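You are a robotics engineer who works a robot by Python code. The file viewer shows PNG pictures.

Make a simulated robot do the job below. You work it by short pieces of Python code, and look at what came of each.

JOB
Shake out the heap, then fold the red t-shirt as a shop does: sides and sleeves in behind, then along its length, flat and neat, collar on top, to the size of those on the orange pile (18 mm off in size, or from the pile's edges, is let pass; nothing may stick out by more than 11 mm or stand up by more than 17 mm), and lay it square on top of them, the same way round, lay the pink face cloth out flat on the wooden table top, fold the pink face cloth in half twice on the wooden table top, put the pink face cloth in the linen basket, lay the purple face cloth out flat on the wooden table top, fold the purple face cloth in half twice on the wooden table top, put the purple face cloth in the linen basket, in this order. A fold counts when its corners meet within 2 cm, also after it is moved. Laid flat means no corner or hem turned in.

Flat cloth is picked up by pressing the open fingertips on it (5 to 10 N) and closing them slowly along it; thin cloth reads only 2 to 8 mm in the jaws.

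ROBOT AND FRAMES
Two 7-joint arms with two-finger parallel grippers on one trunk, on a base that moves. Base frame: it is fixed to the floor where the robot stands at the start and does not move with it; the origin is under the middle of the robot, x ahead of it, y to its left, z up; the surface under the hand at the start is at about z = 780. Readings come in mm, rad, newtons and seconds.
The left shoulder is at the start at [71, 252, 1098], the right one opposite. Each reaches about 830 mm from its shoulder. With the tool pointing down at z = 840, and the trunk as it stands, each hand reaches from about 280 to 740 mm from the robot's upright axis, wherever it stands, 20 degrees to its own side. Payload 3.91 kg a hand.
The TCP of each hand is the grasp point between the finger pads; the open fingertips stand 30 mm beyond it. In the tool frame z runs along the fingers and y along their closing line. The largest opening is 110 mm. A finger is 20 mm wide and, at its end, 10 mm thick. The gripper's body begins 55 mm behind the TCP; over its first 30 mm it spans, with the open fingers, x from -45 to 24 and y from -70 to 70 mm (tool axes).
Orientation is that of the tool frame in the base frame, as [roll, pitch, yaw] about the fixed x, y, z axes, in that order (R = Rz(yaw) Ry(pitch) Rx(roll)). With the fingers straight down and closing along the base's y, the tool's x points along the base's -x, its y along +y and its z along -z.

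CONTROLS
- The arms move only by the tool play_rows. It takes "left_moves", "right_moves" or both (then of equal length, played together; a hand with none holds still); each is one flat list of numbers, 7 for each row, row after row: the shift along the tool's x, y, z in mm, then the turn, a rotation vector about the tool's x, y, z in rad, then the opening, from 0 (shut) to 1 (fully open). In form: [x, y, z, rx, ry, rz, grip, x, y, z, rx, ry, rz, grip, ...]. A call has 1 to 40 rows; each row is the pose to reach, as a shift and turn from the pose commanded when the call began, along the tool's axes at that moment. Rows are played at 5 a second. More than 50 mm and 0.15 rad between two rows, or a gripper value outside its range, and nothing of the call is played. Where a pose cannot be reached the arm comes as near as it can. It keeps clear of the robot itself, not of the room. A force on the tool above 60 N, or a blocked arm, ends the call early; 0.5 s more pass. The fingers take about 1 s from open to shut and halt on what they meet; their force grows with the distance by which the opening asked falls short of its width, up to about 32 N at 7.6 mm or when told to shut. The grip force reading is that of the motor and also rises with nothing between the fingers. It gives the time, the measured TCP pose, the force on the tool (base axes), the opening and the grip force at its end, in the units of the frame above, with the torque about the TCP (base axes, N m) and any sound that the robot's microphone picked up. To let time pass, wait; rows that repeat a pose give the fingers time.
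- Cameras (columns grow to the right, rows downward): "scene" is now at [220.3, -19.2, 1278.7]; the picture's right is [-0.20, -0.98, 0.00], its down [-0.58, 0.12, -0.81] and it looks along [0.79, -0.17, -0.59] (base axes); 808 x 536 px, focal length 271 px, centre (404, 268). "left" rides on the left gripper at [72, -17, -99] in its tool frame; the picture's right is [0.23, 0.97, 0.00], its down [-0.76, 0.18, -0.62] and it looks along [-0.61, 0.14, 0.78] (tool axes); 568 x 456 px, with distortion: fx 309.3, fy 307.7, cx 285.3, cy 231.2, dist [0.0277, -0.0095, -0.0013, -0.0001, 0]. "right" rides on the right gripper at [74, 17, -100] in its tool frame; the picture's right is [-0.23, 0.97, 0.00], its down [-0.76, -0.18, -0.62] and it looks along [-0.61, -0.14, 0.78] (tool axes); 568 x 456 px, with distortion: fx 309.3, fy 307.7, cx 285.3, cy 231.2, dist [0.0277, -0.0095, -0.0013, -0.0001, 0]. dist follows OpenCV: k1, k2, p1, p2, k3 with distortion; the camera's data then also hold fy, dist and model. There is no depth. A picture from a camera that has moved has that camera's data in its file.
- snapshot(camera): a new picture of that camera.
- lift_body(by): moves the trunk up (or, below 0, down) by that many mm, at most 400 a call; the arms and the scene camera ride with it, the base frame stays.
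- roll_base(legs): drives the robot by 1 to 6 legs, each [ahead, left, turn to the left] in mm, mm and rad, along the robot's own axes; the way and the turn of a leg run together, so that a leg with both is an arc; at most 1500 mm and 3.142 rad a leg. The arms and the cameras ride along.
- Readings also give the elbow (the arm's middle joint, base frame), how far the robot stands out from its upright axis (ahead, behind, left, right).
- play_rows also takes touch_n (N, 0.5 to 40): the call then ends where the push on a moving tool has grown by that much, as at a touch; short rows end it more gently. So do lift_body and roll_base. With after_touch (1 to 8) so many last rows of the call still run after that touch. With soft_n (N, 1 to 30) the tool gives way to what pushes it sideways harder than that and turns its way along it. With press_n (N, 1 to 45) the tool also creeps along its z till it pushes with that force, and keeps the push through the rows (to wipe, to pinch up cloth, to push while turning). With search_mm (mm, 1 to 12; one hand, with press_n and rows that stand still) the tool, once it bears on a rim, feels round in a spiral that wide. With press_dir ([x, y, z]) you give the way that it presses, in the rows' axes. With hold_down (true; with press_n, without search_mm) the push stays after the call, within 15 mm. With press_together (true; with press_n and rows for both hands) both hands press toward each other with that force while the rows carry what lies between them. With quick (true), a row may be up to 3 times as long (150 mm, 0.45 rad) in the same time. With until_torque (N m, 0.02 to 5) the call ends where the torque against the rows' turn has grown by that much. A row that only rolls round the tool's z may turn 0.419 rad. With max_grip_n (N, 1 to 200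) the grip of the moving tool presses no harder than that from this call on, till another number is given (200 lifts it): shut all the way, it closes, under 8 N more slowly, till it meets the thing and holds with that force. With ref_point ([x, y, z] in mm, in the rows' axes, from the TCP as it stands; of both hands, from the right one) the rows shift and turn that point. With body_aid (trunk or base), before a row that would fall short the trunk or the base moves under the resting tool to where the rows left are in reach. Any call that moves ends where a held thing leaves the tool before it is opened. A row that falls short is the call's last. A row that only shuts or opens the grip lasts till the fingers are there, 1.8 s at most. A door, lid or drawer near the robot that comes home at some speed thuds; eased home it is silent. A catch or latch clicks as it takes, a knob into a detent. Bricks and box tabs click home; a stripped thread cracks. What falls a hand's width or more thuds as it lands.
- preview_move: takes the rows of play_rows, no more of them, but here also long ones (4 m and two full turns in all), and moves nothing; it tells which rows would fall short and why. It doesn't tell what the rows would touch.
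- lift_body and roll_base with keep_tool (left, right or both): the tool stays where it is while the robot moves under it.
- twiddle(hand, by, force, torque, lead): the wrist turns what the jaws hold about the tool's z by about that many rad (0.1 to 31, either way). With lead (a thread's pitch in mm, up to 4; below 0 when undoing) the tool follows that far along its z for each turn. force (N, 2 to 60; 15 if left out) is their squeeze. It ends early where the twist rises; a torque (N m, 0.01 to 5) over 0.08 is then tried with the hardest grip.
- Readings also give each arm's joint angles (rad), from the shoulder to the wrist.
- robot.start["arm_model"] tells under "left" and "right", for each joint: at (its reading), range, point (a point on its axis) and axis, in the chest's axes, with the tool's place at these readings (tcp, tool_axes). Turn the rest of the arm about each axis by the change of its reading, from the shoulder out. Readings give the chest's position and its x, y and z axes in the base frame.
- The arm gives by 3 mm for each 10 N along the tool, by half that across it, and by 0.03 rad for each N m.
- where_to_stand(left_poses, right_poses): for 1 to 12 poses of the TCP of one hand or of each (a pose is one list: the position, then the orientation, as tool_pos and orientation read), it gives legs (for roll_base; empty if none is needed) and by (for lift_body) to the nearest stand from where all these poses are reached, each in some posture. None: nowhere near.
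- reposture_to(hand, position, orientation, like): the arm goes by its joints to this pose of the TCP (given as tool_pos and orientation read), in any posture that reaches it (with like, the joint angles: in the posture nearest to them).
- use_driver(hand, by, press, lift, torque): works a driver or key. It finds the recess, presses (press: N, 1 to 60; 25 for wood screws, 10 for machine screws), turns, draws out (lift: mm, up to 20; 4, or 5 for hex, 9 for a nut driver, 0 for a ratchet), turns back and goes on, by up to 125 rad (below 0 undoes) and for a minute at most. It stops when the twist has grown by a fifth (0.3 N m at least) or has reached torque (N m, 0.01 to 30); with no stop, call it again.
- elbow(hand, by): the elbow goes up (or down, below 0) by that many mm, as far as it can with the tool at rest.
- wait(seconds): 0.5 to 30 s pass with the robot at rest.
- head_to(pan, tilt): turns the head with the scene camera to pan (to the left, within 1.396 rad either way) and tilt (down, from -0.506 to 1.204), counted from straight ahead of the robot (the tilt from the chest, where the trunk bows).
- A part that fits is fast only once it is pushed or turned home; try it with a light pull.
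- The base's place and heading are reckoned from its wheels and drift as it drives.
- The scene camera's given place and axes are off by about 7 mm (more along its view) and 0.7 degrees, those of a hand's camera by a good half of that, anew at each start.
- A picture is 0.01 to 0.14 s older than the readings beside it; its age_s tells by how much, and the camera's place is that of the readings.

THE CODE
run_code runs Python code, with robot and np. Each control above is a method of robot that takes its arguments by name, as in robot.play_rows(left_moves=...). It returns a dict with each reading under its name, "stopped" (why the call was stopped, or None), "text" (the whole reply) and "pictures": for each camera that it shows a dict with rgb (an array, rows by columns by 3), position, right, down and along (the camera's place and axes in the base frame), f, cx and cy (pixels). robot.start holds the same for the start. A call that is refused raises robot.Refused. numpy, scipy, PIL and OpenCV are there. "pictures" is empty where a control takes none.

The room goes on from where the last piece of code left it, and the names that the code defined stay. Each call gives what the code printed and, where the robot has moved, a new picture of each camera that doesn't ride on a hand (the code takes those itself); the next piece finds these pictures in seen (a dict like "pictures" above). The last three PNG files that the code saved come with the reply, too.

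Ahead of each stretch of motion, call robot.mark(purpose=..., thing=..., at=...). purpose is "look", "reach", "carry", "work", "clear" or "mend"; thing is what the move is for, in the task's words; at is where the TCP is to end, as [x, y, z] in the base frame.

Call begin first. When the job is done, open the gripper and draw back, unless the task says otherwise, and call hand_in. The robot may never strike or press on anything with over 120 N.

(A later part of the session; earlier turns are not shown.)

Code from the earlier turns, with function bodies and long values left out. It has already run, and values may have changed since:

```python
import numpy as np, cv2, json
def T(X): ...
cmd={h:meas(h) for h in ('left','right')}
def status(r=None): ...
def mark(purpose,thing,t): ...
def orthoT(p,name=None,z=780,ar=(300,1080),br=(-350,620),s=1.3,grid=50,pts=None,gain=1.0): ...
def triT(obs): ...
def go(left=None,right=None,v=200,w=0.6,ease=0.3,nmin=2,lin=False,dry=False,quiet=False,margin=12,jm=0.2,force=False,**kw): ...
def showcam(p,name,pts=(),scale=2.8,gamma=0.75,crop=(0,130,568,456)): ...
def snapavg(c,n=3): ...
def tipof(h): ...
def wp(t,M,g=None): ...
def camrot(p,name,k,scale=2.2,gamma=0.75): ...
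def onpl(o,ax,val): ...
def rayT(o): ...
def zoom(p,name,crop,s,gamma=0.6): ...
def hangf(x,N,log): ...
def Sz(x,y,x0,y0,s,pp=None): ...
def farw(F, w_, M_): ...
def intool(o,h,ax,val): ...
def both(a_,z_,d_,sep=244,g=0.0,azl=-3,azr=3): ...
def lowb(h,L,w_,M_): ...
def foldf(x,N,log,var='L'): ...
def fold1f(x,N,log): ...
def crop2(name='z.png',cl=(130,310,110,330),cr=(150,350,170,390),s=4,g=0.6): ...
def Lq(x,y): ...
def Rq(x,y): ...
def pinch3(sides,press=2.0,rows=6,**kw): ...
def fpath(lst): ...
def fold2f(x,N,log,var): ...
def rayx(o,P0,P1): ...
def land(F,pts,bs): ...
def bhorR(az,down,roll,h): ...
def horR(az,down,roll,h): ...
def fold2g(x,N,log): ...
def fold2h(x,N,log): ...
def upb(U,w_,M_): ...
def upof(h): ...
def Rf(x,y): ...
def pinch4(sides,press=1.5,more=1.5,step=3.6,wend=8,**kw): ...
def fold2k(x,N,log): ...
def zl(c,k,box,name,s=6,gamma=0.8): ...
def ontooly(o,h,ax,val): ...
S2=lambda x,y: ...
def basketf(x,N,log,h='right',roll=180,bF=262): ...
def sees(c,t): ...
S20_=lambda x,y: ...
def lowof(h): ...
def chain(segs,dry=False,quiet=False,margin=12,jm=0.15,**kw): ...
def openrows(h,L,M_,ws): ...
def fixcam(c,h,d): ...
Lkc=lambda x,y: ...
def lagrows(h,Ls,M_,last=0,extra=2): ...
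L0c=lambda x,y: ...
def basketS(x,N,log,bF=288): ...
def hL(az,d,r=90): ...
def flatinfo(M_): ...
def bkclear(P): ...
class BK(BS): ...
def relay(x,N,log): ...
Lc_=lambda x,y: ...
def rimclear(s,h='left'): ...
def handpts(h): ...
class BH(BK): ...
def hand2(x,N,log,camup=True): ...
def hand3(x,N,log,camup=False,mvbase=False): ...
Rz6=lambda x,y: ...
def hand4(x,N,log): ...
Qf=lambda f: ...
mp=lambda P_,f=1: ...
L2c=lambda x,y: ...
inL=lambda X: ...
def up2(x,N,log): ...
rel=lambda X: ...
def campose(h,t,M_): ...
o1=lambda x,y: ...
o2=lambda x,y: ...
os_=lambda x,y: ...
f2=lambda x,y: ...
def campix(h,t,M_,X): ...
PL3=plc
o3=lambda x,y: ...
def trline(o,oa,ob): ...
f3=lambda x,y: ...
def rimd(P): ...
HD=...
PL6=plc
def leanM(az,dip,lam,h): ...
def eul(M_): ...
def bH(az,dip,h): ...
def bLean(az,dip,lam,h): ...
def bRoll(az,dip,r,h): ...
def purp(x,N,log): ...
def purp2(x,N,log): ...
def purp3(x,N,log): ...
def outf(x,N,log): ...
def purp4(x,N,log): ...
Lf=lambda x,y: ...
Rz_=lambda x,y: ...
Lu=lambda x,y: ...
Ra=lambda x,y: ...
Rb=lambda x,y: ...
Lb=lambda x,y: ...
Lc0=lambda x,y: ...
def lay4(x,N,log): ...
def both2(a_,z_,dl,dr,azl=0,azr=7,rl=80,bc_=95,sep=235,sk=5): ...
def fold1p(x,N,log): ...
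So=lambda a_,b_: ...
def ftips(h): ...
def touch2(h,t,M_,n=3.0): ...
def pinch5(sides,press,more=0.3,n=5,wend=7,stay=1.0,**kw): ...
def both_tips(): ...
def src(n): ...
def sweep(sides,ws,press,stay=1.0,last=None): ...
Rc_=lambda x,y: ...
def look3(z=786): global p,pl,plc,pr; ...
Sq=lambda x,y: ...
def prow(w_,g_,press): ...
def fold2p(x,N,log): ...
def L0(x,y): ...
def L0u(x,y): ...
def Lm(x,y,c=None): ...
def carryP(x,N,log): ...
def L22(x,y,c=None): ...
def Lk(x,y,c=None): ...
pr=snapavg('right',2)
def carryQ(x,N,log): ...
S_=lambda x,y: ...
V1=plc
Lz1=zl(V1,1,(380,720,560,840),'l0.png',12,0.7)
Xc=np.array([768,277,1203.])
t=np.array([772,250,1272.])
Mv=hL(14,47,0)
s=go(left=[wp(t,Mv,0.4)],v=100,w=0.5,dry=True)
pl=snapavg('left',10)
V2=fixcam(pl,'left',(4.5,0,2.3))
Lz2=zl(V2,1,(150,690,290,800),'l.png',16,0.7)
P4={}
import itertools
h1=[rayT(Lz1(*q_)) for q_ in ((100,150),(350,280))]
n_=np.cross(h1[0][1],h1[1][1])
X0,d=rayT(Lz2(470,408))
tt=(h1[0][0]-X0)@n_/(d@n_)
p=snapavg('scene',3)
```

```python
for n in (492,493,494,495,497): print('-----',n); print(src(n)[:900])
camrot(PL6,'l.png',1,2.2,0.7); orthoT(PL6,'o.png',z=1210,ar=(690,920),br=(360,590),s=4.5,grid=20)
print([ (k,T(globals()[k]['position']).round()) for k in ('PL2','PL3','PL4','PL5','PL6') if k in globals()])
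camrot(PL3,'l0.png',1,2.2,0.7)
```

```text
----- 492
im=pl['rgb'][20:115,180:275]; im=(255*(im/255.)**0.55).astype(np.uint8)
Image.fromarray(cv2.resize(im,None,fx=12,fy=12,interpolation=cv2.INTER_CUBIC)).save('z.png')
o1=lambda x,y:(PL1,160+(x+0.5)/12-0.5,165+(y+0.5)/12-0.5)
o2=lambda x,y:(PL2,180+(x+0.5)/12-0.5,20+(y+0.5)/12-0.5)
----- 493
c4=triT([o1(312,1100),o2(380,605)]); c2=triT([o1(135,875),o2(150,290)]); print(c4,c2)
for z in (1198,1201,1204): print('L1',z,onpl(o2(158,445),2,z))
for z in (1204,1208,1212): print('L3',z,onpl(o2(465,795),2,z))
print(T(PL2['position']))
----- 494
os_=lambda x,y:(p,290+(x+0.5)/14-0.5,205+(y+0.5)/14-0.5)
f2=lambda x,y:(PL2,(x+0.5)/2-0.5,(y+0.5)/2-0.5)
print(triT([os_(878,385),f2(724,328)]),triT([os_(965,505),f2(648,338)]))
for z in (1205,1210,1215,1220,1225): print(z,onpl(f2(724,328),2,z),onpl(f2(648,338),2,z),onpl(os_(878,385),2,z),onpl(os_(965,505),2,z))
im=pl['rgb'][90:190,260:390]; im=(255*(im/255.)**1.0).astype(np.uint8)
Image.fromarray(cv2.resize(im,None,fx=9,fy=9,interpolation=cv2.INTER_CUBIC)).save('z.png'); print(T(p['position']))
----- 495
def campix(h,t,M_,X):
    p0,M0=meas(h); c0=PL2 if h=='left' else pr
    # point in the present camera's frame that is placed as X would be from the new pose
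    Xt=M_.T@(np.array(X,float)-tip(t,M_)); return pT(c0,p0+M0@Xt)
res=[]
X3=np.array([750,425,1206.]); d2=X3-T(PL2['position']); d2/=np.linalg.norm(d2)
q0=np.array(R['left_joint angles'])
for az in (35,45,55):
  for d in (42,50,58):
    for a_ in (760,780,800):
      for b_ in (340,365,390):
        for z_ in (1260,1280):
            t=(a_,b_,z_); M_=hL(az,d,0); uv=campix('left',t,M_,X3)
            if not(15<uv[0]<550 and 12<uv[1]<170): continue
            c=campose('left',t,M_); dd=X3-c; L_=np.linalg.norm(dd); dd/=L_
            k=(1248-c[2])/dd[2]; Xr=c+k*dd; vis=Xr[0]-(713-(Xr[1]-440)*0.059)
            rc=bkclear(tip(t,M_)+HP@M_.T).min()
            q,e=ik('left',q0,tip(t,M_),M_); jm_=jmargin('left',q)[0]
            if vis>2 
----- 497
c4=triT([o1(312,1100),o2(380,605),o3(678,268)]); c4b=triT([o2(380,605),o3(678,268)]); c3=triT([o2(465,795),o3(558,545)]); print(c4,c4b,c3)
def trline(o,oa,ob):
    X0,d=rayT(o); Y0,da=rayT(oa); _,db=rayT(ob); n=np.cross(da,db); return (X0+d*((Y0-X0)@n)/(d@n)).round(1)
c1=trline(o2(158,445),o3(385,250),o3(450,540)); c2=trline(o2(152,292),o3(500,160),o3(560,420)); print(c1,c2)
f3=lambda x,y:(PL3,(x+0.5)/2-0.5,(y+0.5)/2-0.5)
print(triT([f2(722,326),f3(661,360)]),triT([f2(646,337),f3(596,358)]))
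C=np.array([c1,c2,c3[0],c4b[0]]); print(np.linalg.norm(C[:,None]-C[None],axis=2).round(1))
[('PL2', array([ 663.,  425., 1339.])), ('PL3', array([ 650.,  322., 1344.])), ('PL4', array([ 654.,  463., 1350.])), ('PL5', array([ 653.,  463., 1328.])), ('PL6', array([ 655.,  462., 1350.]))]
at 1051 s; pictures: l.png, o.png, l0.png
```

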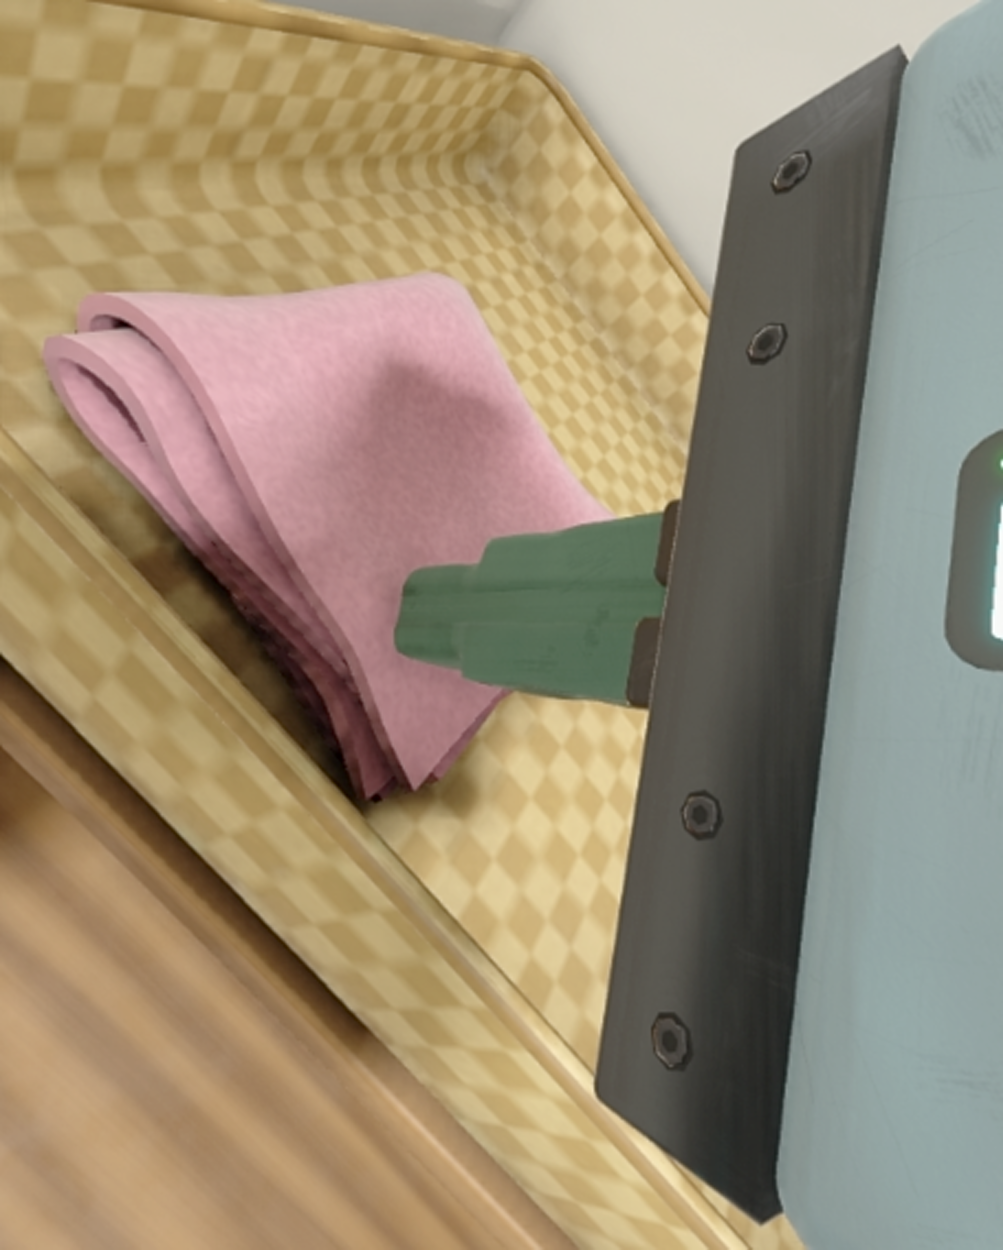

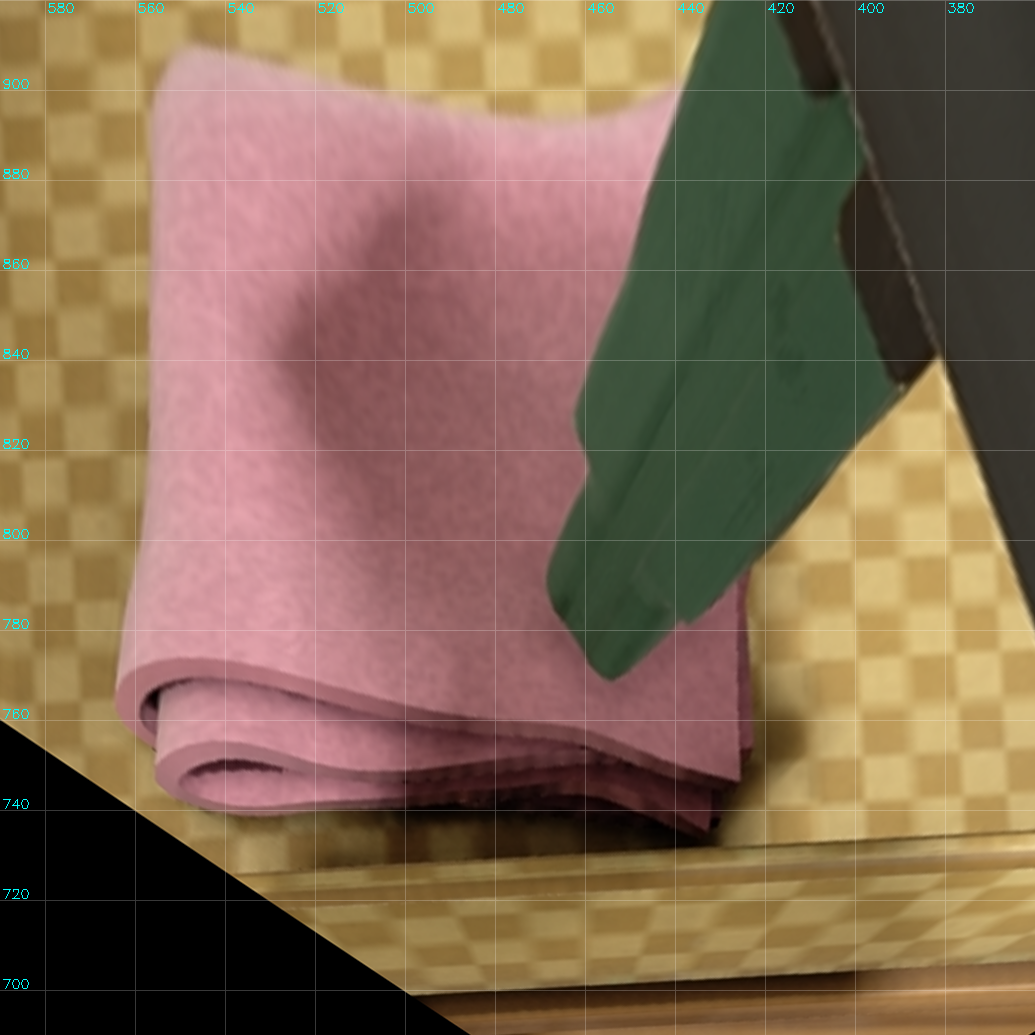

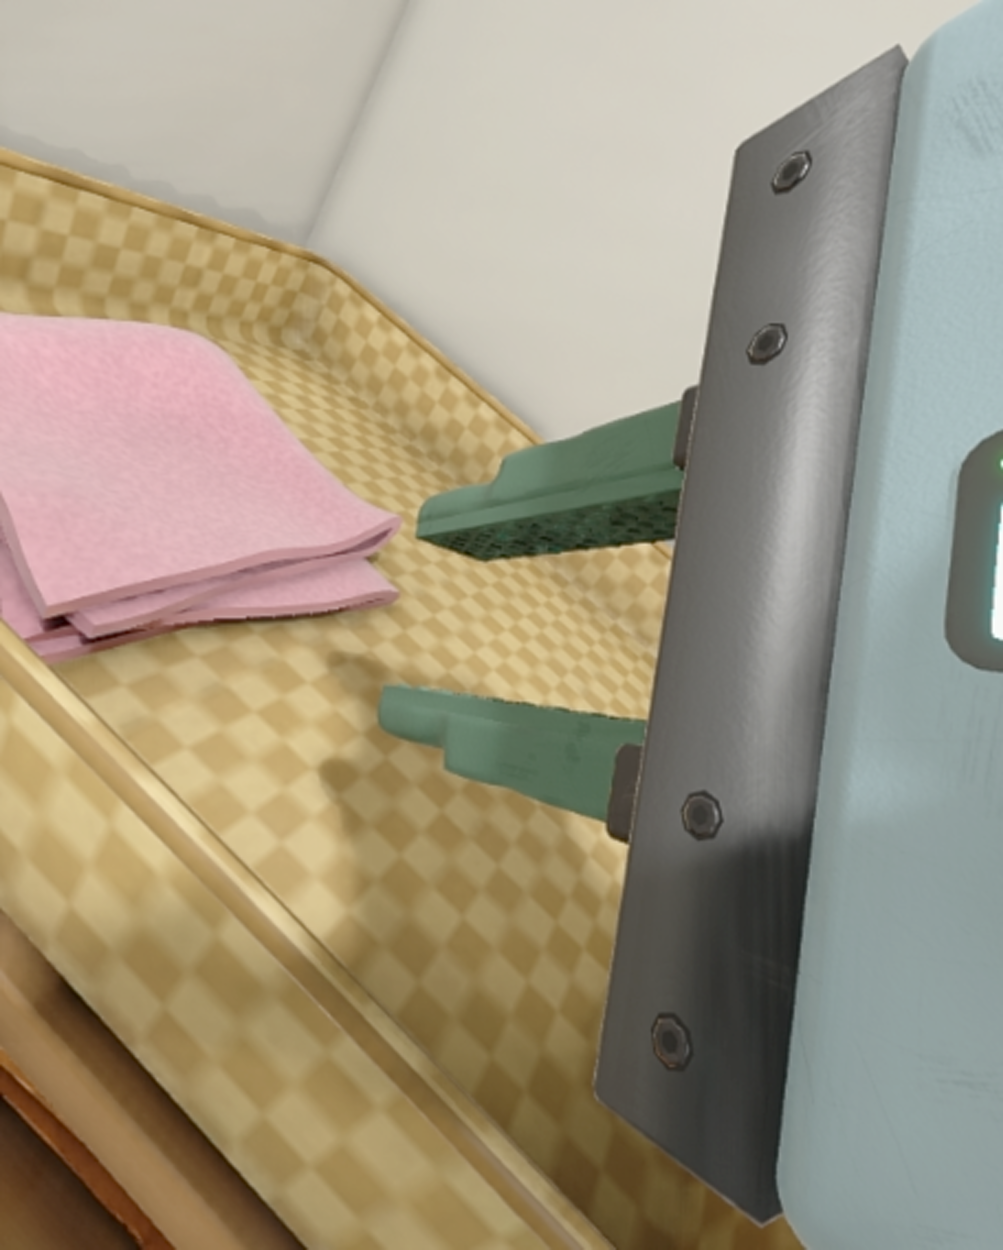

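```python
Lw=[wp((742,240,1296),hL(10,42,0),0.42),wp((665,232,1280),hL(4,36,0),0.6),wp((600,250,1180),hL(0,33,0),0.9),wp((580,265,1090),hL(0,33,0),1.0)]
Mr=cmd['right'][1]; tr=tipof('right')
Rw=[wp(tr+np.array([-8,0,10.]),Mr,0.45),wp(tr+np.array([-22,0,30.]),Mr,0.65),wp(tr+np.array([-36,0,50.]),Mr,0.9),wp(tr+np.array([-45,0,60.]),Mr,1.0)]
s=go(left=Lw,right=Rw,v=170,w=0.5,dry=True)
print([int(min(rimd((p_+30*Mx[:,2]-Mx[:,1]*(g_*55+10))[None]).min(),rimd(p_+HD@Mx.T).min())) for p_,Mx,g_ in s['left']])
mark('clear','purple face cloth',(555,265,1106))
go(left=Lw,right=Rw,v=170,w=0.5,ease=0.5,jm=0.12,quiet=True); status()
p=snapavg('scene',6); zoom(p,'z.png',(205,190,425,290),5,0.85)
pl=snapavg('left',3); camrot(pl,'l.png',1,2.2,0.75)
pr=snapavg('right',3); showcam(pr,'r.png',crop=(0,0,568,456),scale=2)
```

```text
sim left ikerr 0.2 jm 0.03 j6 {'wall': (11, 'elbow'), 'basket': (51, 'body')} q [ 1.08  0.52 -0.83  2.28  0.22 -1.76 -0.61] elb [ 320.  514. 1043.]
  sim right ikerr 0.2 jm 0.73 j6 {'curtain': (55, 'elbow')} q [ 0.8   0.72 -0.45  1.81  1.18 -1.28  0.58] elb [ 257. -347. 1023.]
  arm-arm 334
12 rows: every row is in reach
[22, 22, 33, 62, 87, 114, 144, 150, 153, 160, 168, 172]
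  sim left ikerr 0.1 jm 0.05 j6 {'wall': (4, 'elbow'), 'basket': (46, 'body')} q [ 1.12  0.54 -0.87  2.27  0.25 -1.75 -0.57] elb [ 323.  520. 1052.]
  sim right ikerr 0.2 jm 0.73 j6 {'curtain': (55, 'elbow')} q [ 0.8   0.72 -0.45  1.81  1.18 -1.28  0.58] elb [ 257. -347. 1023.]
  arm-arm 334
Traceback (most recent call last):
  File "code620", line 7, in <module>
    go(left=Lw,right=Rw,v=170,w=0.5,ease=0.5,jm=0.12,quiet=True); status()
    ~~^^^^^^^^^^^^^^^^^^^^^^^^^^^^^^^^^^^^^^^^^^^^^^^^^^^^^^^^^^
  File "code30", line 34, in go
    if worst<margin: sim(s); raise RuntimeError('clearance %.0f'%worst)
                             ^^^^^^^^^^^^^^^^^^^^^^^^^^^^^^^^^^^^^^^^^^
RuntimeError: clearance 5
at 1051 s; pictures: scene
```

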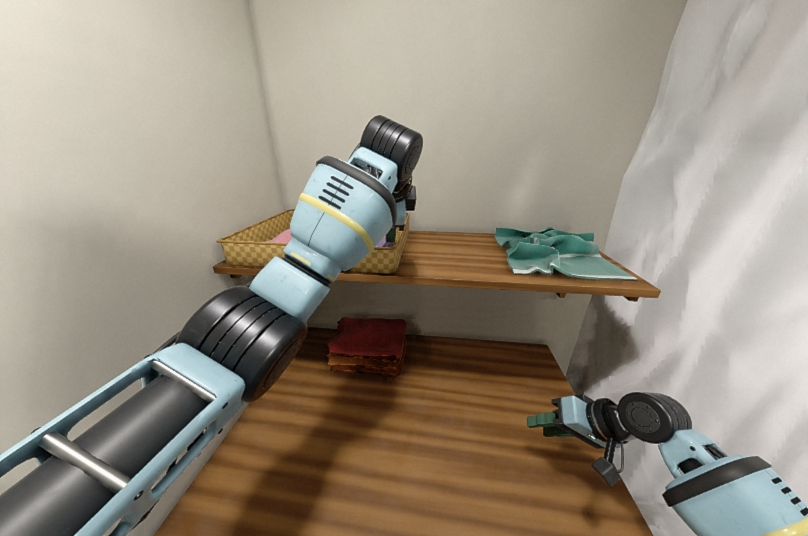

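```python
Lw=[wp((742,238,1297),hL(10,40,0),0.42),wp((672,212,1282),hL(1,27,0),0.6),wp((642,175,1190),hL(-8,19,0),0.9),wp((632,150,1090),hL(-12,17,0),1.0)]
Rw=[wp(tr+np.array([-4,0,8.]),Mr,0.45),wp(tr+np.array([-10,0,20.]),Mr,0.65),wp(tr+np.array([-16,0,32.]),Mr,0.9),wp(tr+np.array([-20,0,40.]),Mr,1.0)]
s=go(left=Lw,right=Rw,v=170,w=0.5,ease=0.5,dry=True)
print([int(min(rimd((p_+30*Mx[:,2]-Mx[:,1]*(g_*55+10))[None]).min(),rimd(p_+HD@Mx.T).min())) for p_,Mx,g_ in s['left']])
mark('clear','purple face cloth',(604,156,1099))
go(left=Lw,right=Rw,v=170,w=0.5,ease=0.5,jm=0.12,margin=30,quiet=True); status()
p=snapavg('scene',6); zoom(p,'z.png',(205,190,425,290),5,0.85)
pl=snapavg('left',3); camrot(pl,'l.png',1,2.2,0.75)
pr=snapavg('right',3); showcam(pr,'r.png',crop=(0,0,568,456),scale=2)
```

```text
sim left ikerr 0.1 jm 0.14 j6 {'basket': (45, 'body')} q [ 0.92  0.23 -0.82  2.04 -0.14 -1.31 -0.84] elb [306. 421. 984.]
  sim right ikerr 0.1 jm 0.76 j6 {'curtain': (69, 'elbow')} q [ 0.83  0.67 -0.48  1.68  1.17 -1.25  0.5 ] elb [ 270. -332. 1020.]
  arm-arm 239
13 rows: every row is in reach
[24, 22, 22, 35, 56, 72, 95, 120, 133, 135, 143, 151, 153]
left joints allow a turn about the tool's z of: [4.014, -1.222]|right joints allow a turn about the tool's z of: [3.142, -3.491]|stops so far: 6
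t 1054.4 stopped None
  left [ 604.6  156.5 1098.8] z [ 0.93 -0.2  -0.3 ] y [ 0.29 -0.06  0.96] w 107.5 gf 0.0 F [-0.  -2.4 -0.7] elb [305. 420. 983.] q [ 0.91  0.22 -0.81  2.04 -0.14 -1.31 -0.84]
  right [ 616.1 -110.8  955.5] z [ 0.38  0.54 -0.75] y [-0.1   0.83  0.54] w 107.5 gf 0.3 F [ 1.2  0.6 -0.3] elb [ 270. -331. 1020.] q [ 0.83  0.66 -0.48  1.68  1.17 -1.25  0.5 ]
at 1054 s; pictures: scene, z.png, l.png, r.png
```

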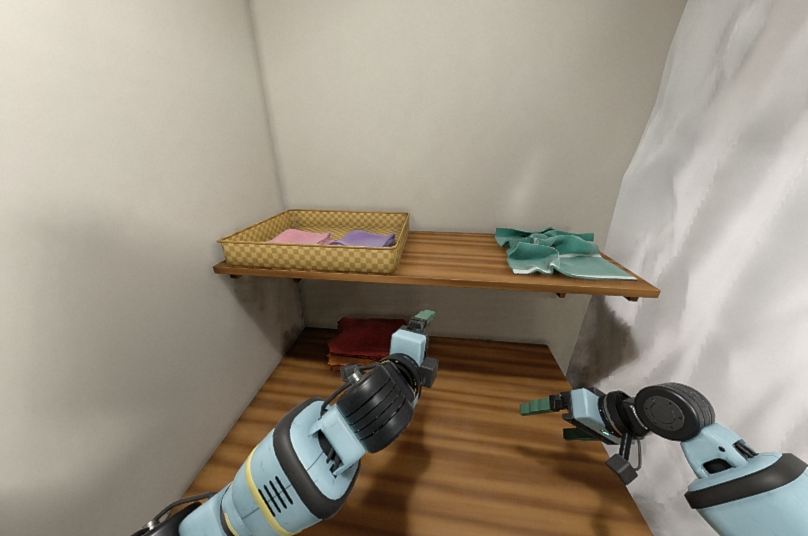

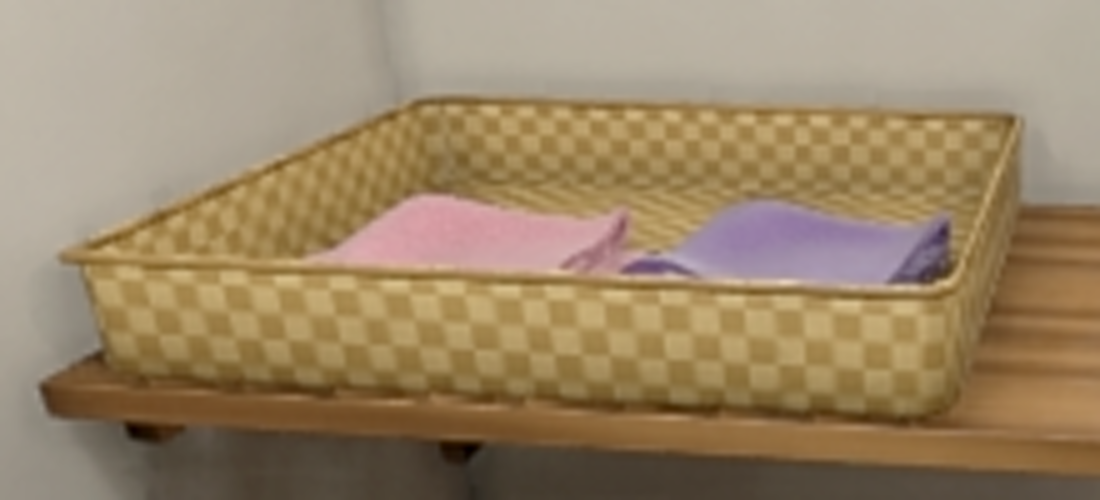

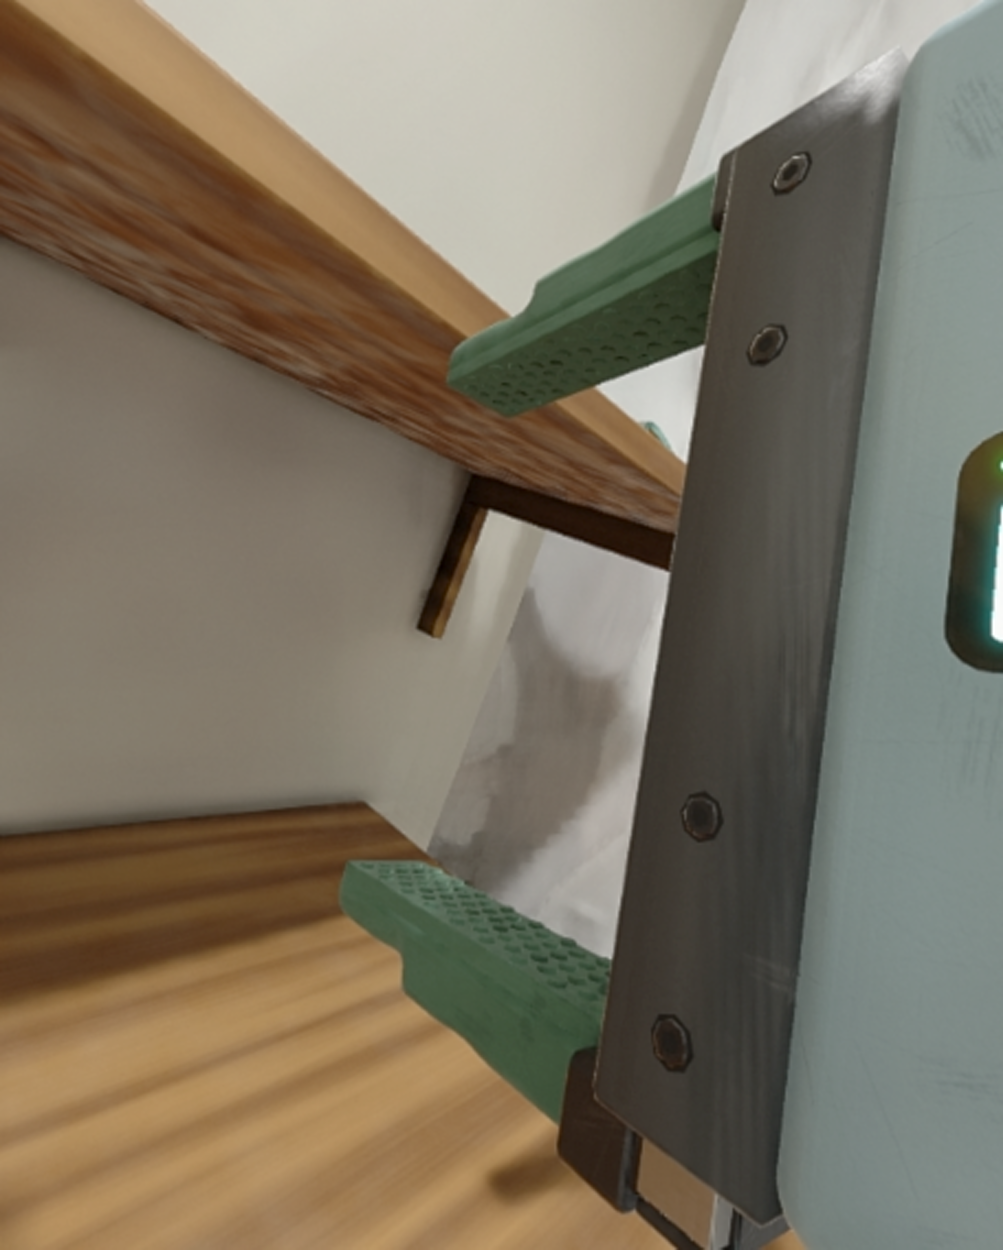

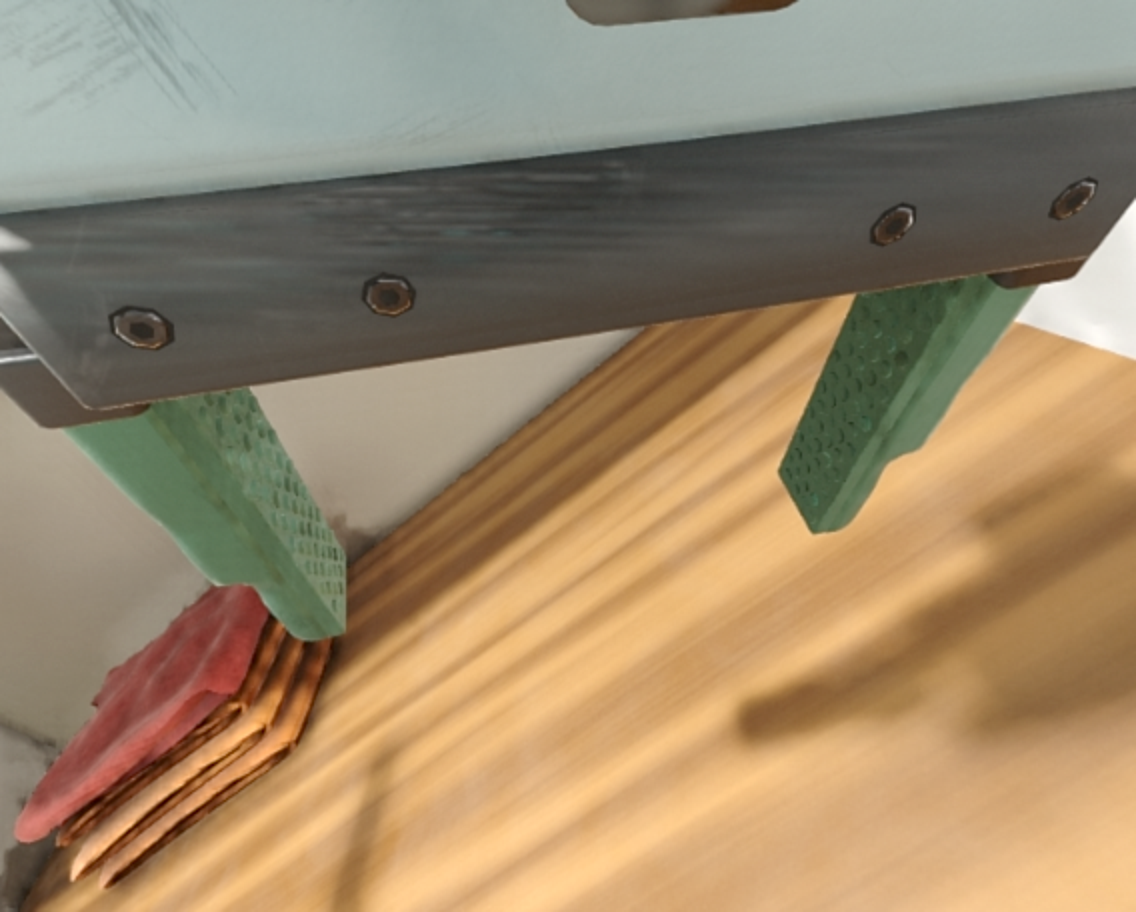

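Request:
hand_in()

```text
Handed in.
```

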